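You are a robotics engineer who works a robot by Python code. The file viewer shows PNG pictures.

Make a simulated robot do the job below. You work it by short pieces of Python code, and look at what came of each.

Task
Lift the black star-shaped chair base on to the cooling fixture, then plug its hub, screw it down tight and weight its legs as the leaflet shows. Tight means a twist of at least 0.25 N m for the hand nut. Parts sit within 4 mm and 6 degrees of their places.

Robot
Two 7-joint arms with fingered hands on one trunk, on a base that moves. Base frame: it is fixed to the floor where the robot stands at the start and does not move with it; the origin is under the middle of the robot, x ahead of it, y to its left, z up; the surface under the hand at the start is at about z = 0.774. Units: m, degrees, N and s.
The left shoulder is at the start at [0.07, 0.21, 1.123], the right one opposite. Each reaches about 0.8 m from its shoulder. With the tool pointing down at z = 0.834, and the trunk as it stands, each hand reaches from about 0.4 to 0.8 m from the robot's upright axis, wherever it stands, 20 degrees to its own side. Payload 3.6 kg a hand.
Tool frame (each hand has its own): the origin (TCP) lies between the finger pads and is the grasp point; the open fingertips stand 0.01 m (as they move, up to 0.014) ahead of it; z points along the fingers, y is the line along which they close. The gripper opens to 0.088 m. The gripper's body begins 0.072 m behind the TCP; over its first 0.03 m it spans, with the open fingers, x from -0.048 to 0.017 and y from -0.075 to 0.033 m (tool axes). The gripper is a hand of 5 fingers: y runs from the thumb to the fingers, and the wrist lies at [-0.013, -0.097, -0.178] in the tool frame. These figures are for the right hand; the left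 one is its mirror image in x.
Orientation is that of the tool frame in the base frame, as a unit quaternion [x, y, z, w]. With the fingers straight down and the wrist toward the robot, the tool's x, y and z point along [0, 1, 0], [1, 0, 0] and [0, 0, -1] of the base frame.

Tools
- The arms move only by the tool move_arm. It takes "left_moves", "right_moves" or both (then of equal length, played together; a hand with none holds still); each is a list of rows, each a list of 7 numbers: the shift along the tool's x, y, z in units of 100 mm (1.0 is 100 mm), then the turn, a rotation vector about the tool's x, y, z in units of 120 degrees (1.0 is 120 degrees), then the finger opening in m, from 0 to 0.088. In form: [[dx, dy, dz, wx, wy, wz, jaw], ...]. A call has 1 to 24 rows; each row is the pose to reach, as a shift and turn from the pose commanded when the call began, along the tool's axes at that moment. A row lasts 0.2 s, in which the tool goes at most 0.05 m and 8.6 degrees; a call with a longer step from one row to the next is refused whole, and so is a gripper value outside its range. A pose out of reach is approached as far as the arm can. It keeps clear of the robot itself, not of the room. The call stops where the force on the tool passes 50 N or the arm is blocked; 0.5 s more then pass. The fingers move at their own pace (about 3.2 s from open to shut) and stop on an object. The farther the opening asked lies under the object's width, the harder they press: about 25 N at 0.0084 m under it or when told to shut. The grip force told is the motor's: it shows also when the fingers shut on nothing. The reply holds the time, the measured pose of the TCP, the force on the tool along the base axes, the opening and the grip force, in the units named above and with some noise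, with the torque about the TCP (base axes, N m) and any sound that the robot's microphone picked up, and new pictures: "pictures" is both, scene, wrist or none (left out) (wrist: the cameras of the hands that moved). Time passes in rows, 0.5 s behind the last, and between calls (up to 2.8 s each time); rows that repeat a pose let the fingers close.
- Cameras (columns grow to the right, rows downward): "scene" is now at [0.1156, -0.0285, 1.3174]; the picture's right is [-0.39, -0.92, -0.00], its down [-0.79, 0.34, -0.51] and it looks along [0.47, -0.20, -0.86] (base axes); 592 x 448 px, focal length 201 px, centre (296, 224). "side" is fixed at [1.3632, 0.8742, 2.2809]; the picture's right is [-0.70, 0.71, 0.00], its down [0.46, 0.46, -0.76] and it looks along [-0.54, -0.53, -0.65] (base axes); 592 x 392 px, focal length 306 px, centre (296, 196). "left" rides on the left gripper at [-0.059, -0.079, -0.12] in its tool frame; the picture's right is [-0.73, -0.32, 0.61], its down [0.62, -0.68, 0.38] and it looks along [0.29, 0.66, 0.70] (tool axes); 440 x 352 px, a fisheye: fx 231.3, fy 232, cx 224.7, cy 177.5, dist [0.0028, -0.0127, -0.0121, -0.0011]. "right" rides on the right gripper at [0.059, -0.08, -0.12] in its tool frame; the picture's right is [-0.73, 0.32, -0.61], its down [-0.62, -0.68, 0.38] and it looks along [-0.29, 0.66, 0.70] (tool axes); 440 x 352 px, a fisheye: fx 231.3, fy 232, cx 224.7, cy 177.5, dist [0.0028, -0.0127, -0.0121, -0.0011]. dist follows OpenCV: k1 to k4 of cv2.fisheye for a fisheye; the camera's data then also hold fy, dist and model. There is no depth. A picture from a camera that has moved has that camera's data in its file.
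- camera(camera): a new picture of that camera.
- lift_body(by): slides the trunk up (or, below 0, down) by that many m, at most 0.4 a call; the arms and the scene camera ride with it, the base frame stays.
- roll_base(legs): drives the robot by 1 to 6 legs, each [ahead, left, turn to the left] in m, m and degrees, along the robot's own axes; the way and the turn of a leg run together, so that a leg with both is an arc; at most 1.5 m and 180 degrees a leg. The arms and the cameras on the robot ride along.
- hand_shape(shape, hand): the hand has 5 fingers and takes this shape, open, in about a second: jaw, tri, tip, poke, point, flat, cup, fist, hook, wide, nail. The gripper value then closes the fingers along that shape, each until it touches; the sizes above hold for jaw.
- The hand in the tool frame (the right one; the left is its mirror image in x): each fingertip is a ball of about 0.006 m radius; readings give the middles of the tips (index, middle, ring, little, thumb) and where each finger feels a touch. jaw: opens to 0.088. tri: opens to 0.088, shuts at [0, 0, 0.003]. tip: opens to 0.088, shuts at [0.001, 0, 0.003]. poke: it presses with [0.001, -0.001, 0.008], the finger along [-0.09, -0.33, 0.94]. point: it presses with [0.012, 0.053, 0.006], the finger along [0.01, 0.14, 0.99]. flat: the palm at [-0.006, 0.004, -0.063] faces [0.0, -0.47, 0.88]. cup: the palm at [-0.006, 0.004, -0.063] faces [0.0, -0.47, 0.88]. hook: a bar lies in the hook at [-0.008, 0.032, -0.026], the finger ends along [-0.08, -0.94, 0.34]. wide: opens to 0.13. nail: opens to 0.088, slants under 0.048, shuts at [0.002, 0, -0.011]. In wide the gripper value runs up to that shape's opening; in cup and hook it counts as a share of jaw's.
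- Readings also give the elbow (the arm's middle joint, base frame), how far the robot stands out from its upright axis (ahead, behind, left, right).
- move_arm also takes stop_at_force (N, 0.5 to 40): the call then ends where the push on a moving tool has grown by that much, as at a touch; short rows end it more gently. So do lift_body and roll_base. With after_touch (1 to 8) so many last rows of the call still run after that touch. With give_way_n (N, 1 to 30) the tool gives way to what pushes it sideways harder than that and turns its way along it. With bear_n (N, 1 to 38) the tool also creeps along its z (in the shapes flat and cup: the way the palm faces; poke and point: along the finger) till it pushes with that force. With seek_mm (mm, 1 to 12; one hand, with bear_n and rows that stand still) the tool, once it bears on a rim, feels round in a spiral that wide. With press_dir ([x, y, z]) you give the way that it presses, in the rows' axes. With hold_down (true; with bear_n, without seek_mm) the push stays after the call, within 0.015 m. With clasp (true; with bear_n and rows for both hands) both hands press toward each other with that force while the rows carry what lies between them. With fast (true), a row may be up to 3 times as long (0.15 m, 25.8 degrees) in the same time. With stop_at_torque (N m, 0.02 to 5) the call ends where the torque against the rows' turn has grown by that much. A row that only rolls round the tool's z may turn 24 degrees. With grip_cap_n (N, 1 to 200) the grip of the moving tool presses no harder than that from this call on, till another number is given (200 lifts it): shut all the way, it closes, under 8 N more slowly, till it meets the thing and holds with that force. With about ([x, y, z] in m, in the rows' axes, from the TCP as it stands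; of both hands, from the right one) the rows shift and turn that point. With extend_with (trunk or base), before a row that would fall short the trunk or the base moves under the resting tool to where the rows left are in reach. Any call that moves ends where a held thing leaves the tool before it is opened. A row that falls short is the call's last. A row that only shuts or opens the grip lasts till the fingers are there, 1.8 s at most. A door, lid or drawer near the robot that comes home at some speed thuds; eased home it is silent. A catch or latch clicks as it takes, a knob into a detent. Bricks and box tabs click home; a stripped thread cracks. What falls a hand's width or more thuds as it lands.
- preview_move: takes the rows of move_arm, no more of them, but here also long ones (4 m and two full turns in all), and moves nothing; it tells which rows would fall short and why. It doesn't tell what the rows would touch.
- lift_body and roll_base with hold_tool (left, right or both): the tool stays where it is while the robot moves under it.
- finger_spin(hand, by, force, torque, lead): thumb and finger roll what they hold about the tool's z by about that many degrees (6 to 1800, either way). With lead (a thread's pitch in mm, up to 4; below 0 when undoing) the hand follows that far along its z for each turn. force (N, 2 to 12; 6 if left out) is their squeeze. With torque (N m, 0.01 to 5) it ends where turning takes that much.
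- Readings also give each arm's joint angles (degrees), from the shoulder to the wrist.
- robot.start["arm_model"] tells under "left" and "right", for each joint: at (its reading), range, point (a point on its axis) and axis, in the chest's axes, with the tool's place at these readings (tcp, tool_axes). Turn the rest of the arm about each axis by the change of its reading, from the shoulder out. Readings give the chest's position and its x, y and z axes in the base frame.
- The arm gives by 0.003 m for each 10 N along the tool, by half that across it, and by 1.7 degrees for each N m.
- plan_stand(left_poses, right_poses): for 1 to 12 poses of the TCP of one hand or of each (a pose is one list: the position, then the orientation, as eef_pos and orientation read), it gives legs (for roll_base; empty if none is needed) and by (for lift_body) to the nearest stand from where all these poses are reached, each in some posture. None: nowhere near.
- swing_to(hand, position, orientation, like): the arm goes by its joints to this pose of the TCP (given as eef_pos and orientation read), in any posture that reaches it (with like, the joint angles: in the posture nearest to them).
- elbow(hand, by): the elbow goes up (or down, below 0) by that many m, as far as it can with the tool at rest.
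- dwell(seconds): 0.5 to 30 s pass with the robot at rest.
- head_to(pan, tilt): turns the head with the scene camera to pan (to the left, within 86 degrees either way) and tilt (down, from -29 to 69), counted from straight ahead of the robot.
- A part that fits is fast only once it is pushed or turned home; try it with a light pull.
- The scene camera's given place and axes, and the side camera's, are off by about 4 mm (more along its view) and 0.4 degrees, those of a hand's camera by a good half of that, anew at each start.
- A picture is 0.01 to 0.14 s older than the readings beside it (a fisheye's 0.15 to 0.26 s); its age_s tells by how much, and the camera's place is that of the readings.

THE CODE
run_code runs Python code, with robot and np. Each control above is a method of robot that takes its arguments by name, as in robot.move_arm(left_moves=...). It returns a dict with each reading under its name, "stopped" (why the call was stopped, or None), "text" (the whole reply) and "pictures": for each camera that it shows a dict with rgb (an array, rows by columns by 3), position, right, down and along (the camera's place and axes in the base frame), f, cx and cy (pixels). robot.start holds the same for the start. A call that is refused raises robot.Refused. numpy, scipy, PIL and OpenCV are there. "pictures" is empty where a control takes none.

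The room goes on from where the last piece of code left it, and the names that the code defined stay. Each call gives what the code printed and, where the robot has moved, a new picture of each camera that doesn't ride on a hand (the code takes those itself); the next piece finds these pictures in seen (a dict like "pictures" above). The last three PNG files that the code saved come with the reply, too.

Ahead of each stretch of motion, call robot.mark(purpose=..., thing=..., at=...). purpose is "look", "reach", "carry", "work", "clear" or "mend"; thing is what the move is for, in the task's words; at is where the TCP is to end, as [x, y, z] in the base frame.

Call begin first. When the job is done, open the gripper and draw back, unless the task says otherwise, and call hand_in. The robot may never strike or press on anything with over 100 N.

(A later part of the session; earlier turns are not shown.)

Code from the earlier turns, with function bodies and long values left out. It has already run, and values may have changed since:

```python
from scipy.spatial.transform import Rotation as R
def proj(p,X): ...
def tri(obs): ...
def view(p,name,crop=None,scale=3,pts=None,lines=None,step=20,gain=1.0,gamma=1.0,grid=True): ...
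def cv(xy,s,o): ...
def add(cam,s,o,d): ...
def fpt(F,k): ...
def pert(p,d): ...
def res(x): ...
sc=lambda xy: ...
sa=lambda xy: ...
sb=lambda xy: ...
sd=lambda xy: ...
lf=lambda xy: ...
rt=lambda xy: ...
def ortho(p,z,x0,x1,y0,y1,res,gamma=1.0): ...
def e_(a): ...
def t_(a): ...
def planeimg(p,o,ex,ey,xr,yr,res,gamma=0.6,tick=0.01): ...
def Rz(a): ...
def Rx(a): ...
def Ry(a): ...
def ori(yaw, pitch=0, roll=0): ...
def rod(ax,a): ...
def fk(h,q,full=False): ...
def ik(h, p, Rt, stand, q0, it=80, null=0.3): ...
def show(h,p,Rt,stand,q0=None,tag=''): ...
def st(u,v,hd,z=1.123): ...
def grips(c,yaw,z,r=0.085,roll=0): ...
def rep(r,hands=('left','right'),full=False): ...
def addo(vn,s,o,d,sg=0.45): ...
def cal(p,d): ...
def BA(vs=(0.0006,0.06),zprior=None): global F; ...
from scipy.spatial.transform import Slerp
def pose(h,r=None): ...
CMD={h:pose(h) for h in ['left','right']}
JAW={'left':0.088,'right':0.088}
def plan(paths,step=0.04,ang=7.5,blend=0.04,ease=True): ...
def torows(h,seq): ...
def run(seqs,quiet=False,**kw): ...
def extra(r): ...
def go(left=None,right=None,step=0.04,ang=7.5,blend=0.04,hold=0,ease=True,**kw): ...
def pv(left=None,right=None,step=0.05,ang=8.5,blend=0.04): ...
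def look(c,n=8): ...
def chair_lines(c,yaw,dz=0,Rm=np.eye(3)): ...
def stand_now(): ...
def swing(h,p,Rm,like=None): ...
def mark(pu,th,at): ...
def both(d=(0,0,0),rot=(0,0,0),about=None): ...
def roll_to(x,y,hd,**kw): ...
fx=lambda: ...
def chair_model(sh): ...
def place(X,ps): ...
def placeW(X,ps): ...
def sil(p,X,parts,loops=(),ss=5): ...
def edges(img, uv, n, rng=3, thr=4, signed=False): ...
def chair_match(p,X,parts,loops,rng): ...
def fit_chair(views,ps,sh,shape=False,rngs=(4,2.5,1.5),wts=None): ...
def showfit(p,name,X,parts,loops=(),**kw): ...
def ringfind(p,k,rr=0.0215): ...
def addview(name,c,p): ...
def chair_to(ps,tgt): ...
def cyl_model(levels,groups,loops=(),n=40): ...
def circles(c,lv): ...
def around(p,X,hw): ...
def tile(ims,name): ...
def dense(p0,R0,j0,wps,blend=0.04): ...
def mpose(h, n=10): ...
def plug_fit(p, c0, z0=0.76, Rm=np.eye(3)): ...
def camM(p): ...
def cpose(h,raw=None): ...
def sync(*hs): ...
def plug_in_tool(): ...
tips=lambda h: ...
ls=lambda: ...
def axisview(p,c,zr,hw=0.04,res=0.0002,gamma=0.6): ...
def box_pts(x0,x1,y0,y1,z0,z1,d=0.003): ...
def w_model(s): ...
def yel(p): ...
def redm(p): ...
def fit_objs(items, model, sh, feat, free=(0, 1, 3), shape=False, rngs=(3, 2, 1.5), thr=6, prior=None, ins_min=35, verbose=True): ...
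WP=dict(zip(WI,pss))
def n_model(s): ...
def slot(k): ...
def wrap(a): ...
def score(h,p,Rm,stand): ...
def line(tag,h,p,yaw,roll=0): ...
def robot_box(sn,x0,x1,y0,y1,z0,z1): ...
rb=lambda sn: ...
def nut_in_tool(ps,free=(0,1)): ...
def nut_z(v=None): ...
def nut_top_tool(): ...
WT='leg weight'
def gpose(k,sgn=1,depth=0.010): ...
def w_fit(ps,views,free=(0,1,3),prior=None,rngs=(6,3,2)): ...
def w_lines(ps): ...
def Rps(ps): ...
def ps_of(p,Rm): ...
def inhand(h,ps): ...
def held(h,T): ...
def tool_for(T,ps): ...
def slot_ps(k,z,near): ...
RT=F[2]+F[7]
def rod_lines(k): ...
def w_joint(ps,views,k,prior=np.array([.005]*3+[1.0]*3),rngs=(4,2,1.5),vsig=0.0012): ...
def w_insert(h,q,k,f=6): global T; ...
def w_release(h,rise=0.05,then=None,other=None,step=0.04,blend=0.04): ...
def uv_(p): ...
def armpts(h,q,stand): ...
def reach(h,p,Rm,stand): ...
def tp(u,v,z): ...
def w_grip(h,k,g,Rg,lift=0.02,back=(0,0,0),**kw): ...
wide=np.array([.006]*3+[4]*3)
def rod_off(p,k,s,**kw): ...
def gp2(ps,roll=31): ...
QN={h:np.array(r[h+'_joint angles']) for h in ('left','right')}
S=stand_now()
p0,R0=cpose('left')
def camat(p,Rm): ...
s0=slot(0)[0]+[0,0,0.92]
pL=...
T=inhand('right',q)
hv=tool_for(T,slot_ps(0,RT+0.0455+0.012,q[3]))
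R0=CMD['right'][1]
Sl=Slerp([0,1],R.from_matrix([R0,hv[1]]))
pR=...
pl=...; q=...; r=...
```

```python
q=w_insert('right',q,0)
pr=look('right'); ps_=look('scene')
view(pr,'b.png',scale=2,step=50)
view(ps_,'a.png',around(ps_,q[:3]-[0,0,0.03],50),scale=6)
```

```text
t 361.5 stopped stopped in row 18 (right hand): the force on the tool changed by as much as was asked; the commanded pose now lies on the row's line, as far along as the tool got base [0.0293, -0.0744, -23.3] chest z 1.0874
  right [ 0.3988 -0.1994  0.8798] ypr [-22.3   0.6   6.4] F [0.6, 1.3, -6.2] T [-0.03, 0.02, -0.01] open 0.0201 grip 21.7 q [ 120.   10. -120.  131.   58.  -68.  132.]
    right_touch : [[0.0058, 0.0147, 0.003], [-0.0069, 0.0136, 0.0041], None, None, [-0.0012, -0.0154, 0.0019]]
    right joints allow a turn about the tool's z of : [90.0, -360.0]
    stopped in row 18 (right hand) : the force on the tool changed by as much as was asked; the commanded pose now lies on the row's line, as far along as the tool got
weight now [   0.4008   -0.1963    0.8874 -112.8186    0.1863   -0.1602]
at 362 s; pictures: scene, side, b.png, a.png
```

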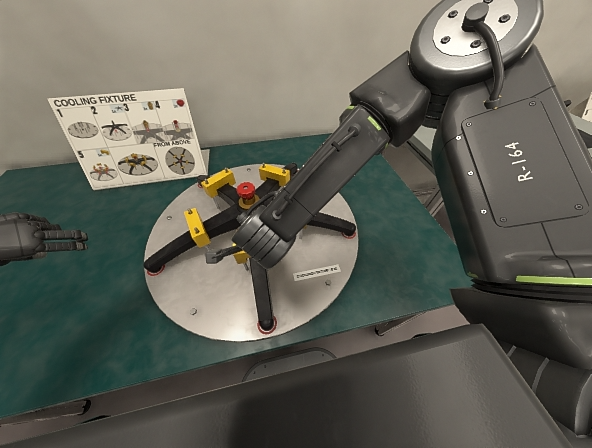

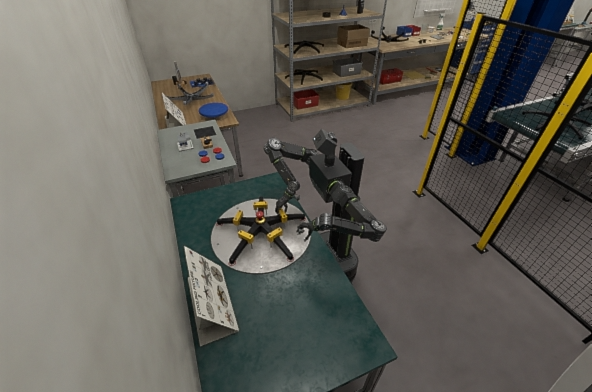

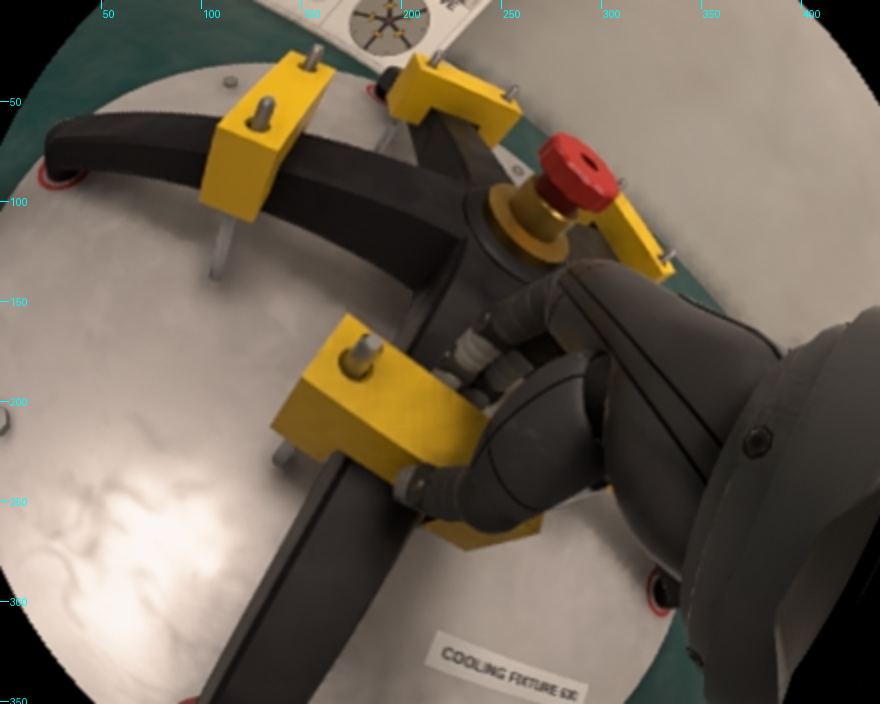

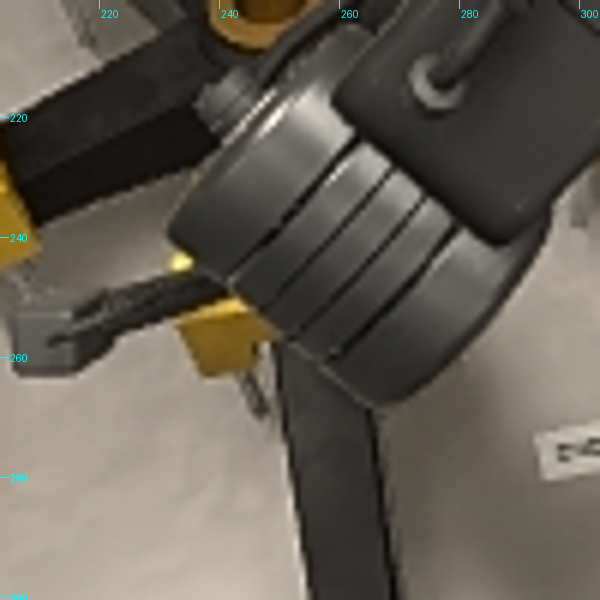

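```python
p0,R0=CMD['right']; end=np.array([0.33,-0.56,1.0]); JAW['right']=0.046
pR=[(p0+[0,0,0.11],R0,0.046),(end,ori(0,0,6),0.06)]
r=pv(right=pR)
if 'short' not in r['text']:
    mark('clear',WT,end)
    sq=plan({'right':pR},step=0.04,blend=0.04); sq['right']=[(p0,R0,0.046)]+sq['right']
    r=run(sq)
    ps_=look('scene'); pr=look('right'); pl=look('left')
    view(ps_,'a.png',(30,80,400,360),scale=3.5,grid=False); view(pr,'b.png',scale=2.5,grid=False); view(pl,'c.png',scale=2.5,grid=False)
    for k in range(5):
        t=slot_ps(k,0.8865,0); f=w_fit(t,[ps_],free=(0,1,2,3)); print(k,((f-t)[:3]*1000).round(1),round((f-t)[3],1))
```

```text
10 rows: every row is in reach
right fingertips at the last pose, as now bent (base frame): [[0.347, -0.555, 1.0], [0.347, -0.569, 0.998], [0.325, -0.588, 1.055], [0.324, -0.598, 1.058], [0.31, -0.562, 1.001]]
   right err mm [ 0.3 -3.2  2.3] deg [-0.08 -0.4  -0.02]
t 366.1 stopped None base [0.0293, -0.0744, -23.3] chest z 1.0874
  right [ 0.3303 -0.5632  1.0023] ypr [-0.   0.4  5.9] F [0.3, 0.0, 0.8] T [0.03, 0.0, 0.0] open 0.0591 grip 0.1 q [ 134.   83. -121.  112.  101.  -62.    8.]
    right joints allow a turn about the tool's z of : [70.0, -60.0]
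[(196, 0.13)]
0 [ 2.1 -0.6 -1.9] -0.7
[(240, 0.13)]
1 [-2.   0.7  3.4] 0.5
[(141, 0.13)]
2 [ 8.7 -5.6 -6.2] -1.0
[(148, 0.13)]
3 [15.9 -2.7 -9.6] 0.1
[(150, 0.3)]
4 [ 4.1  1.5 -3.5] 1.0
at 366 s; pictures: scene, side, a.png, b.png, c.png
```

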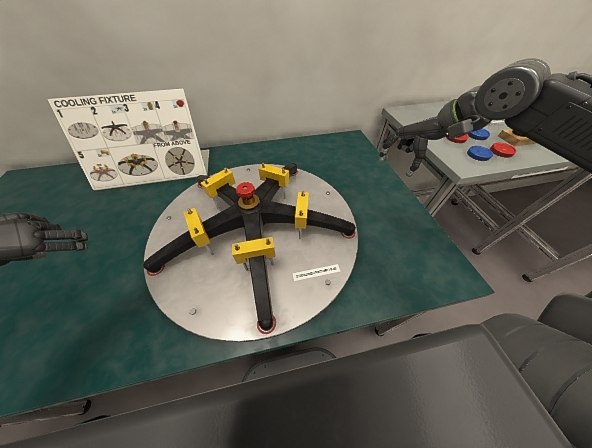

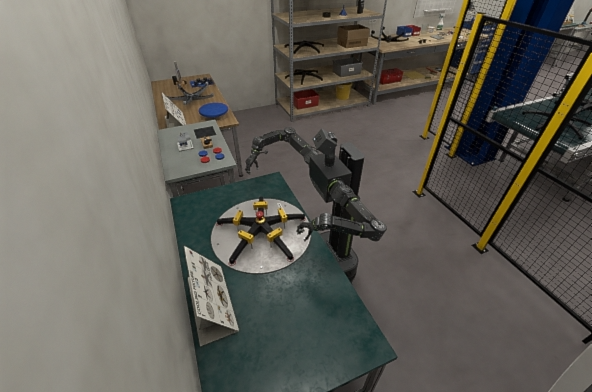

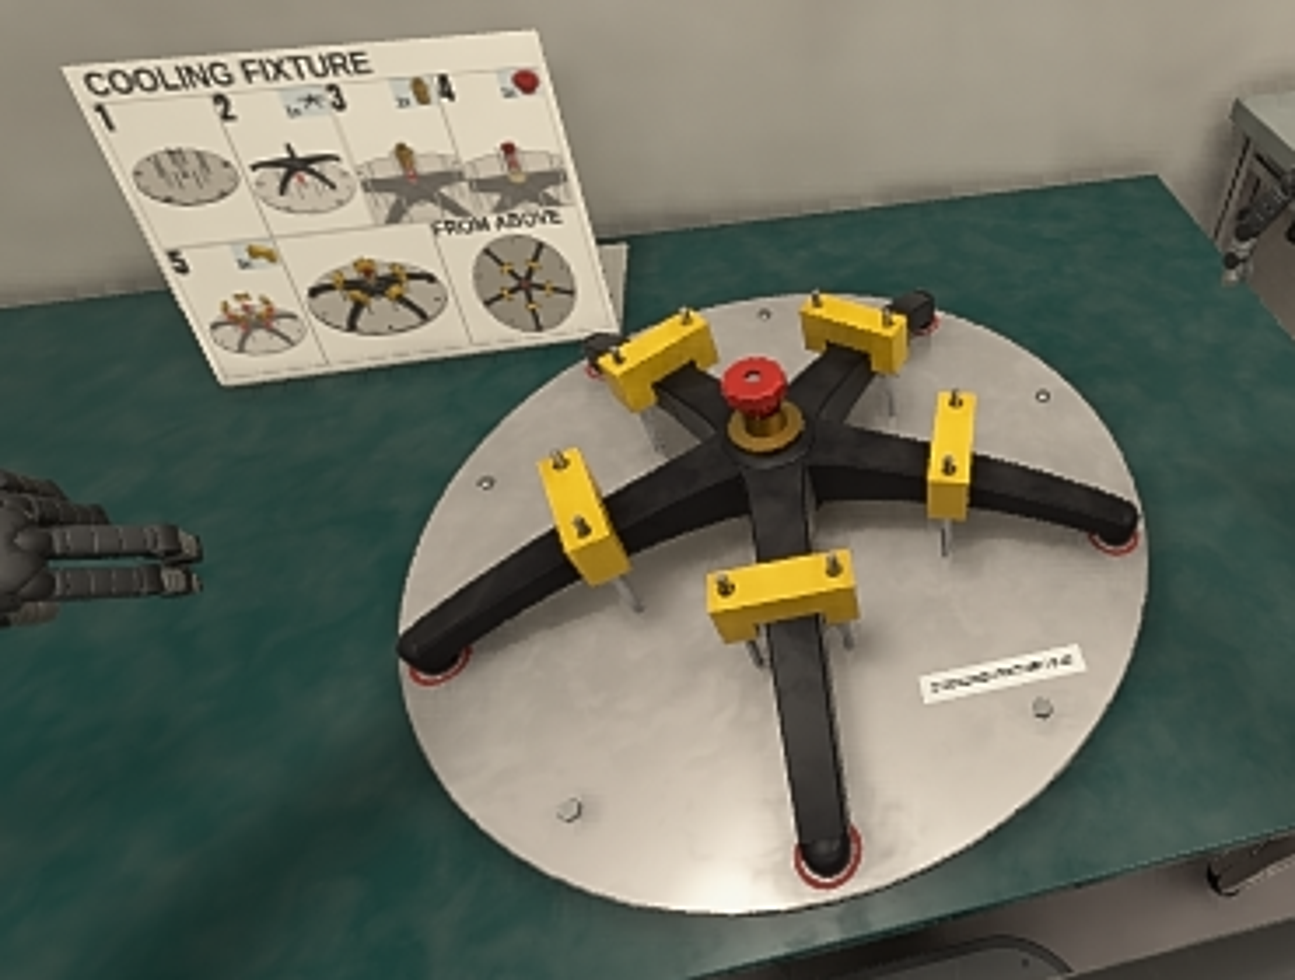

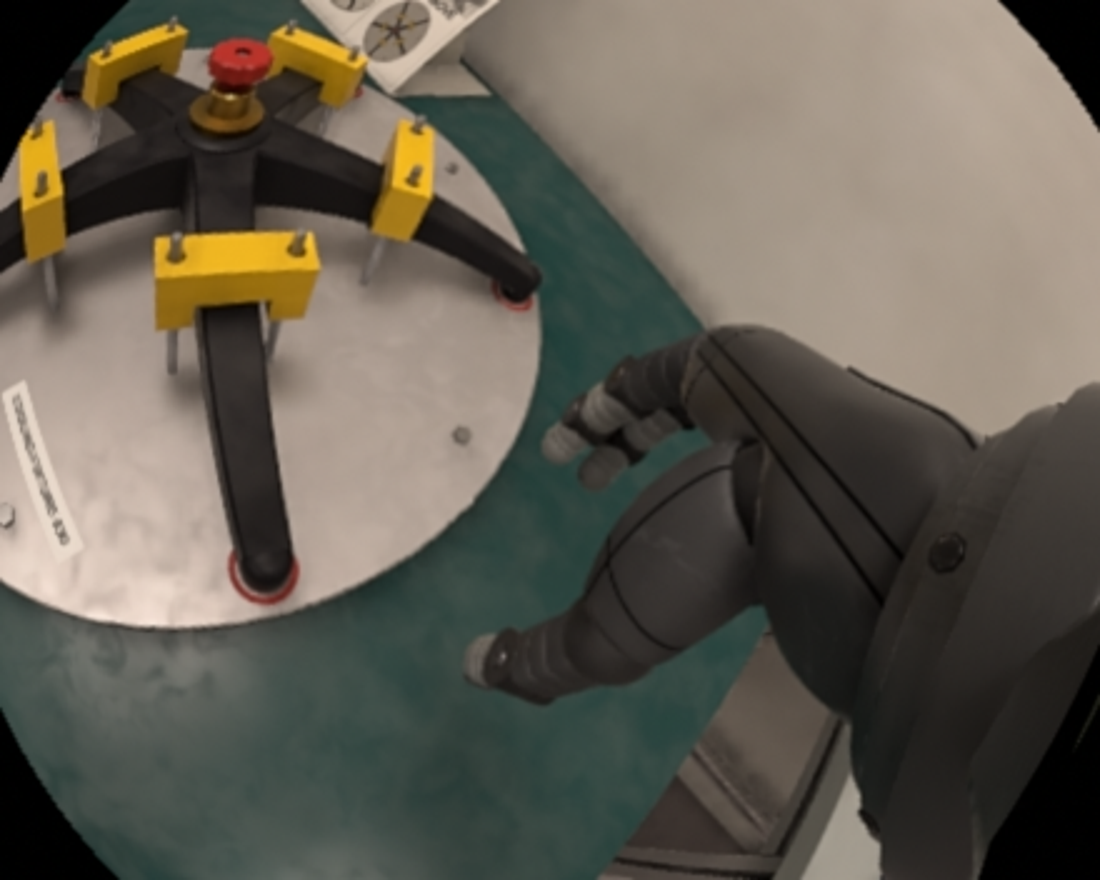

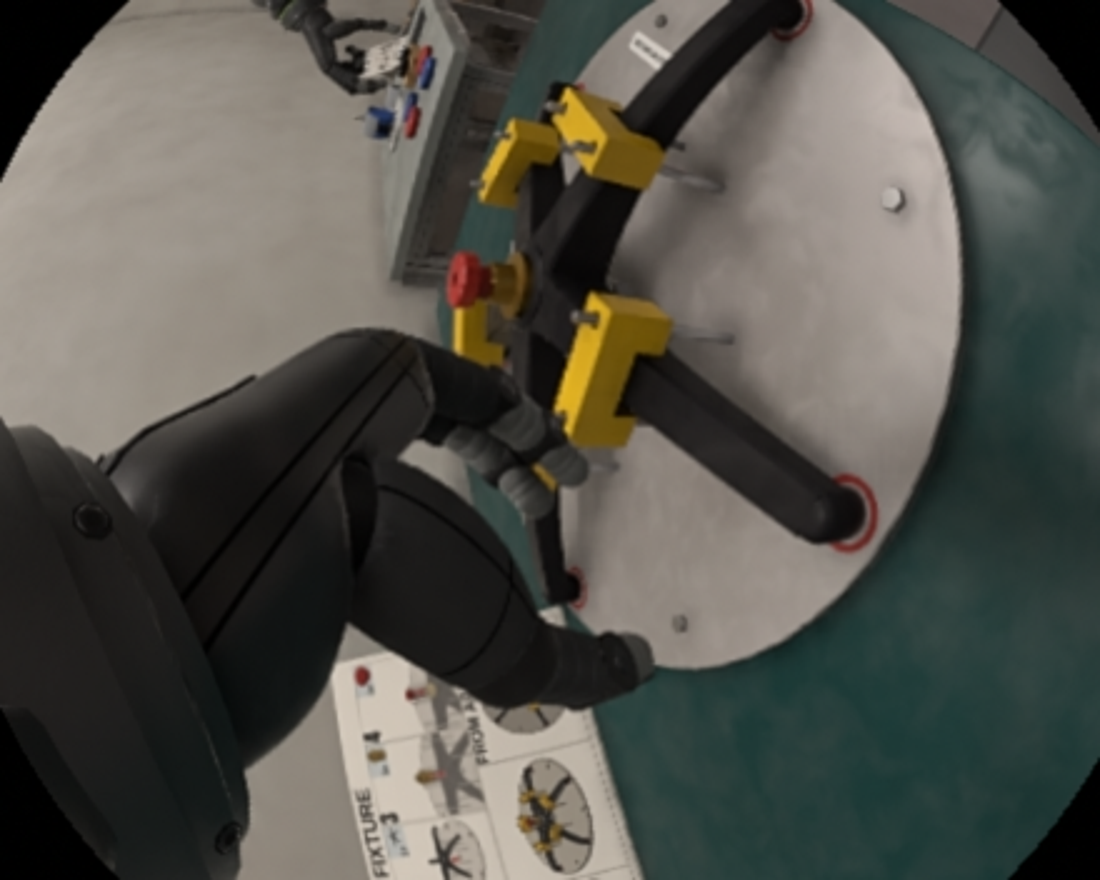

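```python
L=[]
for k in range(5):
    t=slot_ps(k,0.8865,0); L+=w_lines(t)
    vs=[ps_,pr]+([pl] if k in (0,1,4) else [])
    f=w_fit(t,vs,free=(0,1,2,3,4,5)); print(k,((f-t)[:3]*1000).round(1),(f-t)[3:].round(1))
view(ps_,'a.png',(170,150,330,280),scale=7,grid=False,lines=L); view(pr,'b.png',(0,0,190,150),scale=6,grid=False,lines=L)
```

```text
[(195, 0.18), (214, 0.12), (123, 0.76)]
0 [0.  0.1 0.6] [-0.4 -0.5 -0.1]
[(236, 0.12), (143, 0.2), (110, 1.43)]
1 [ 1.6 -2.5 -0.9] [ 0.6  0.1 -0.1]
[(141, 0.18), (128, 0.29)]
2 [ 3.5 -2.7 -1.4] [-0.  -0.2 -0.5]
[(147, 0.28), (116, 0.2)]
3 [ 1.  -1.7  0.5] [ 2.1  2.3 -3.1]
[(144, 0.23), (127, 0.48), (125, 0.21)]
4 [-1.5 -0.1  2. ] [-0.7 -0.4  0. ]
at 366 s; pictures: a.png, b.png
```

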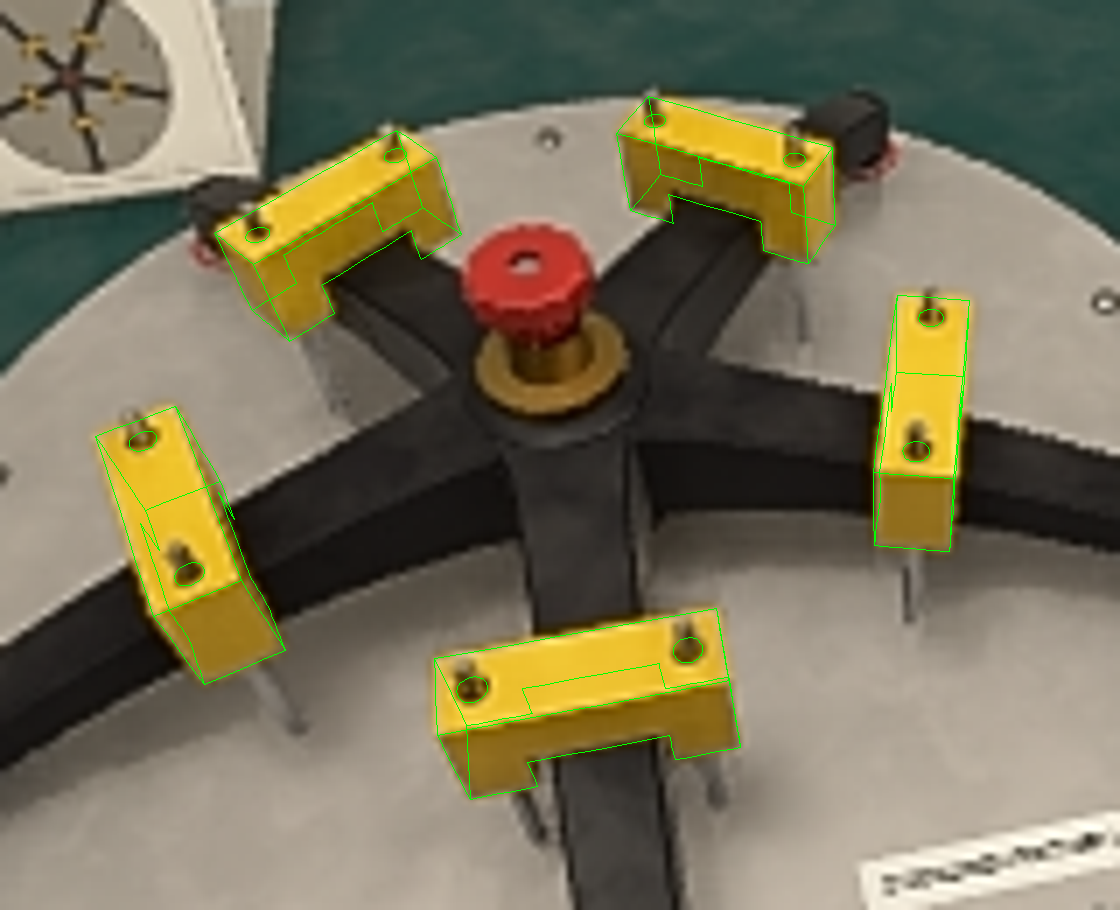

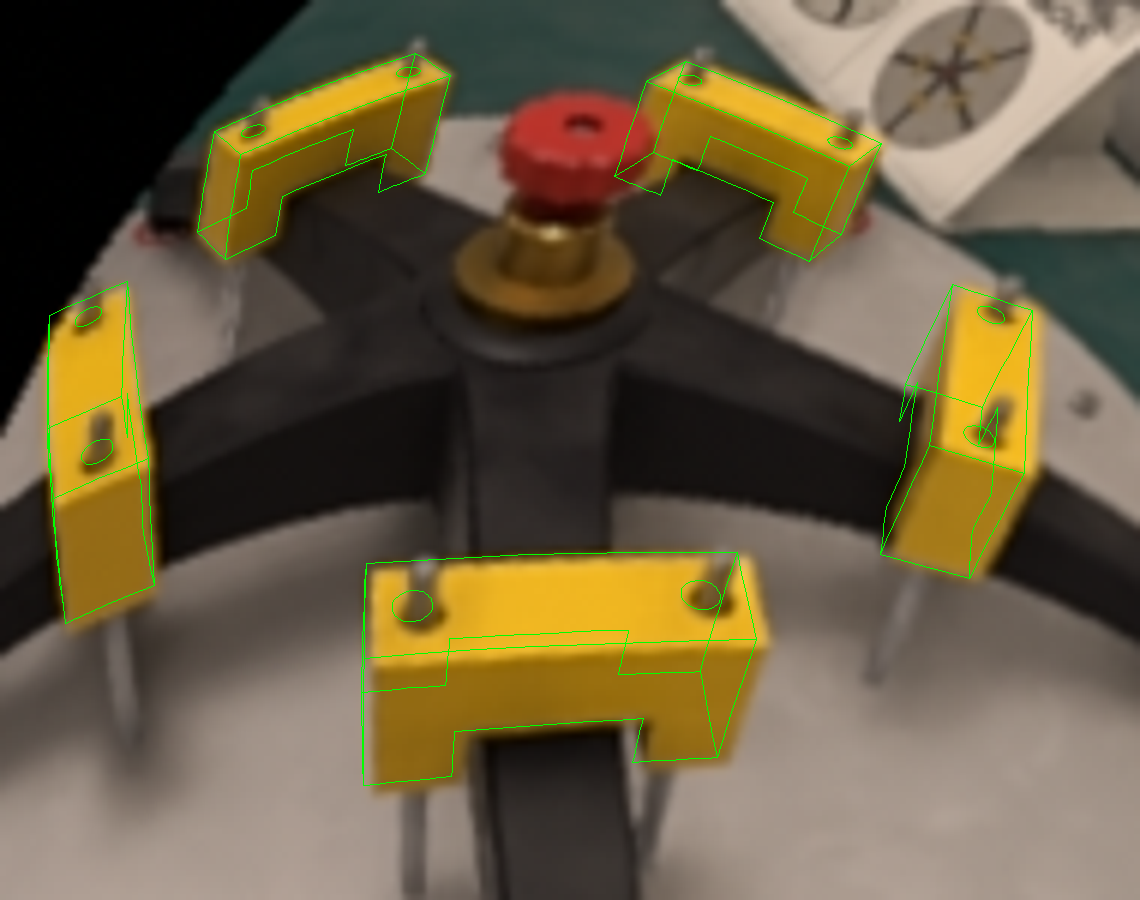

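Request:
hand_in()

```text
Handed in.
```

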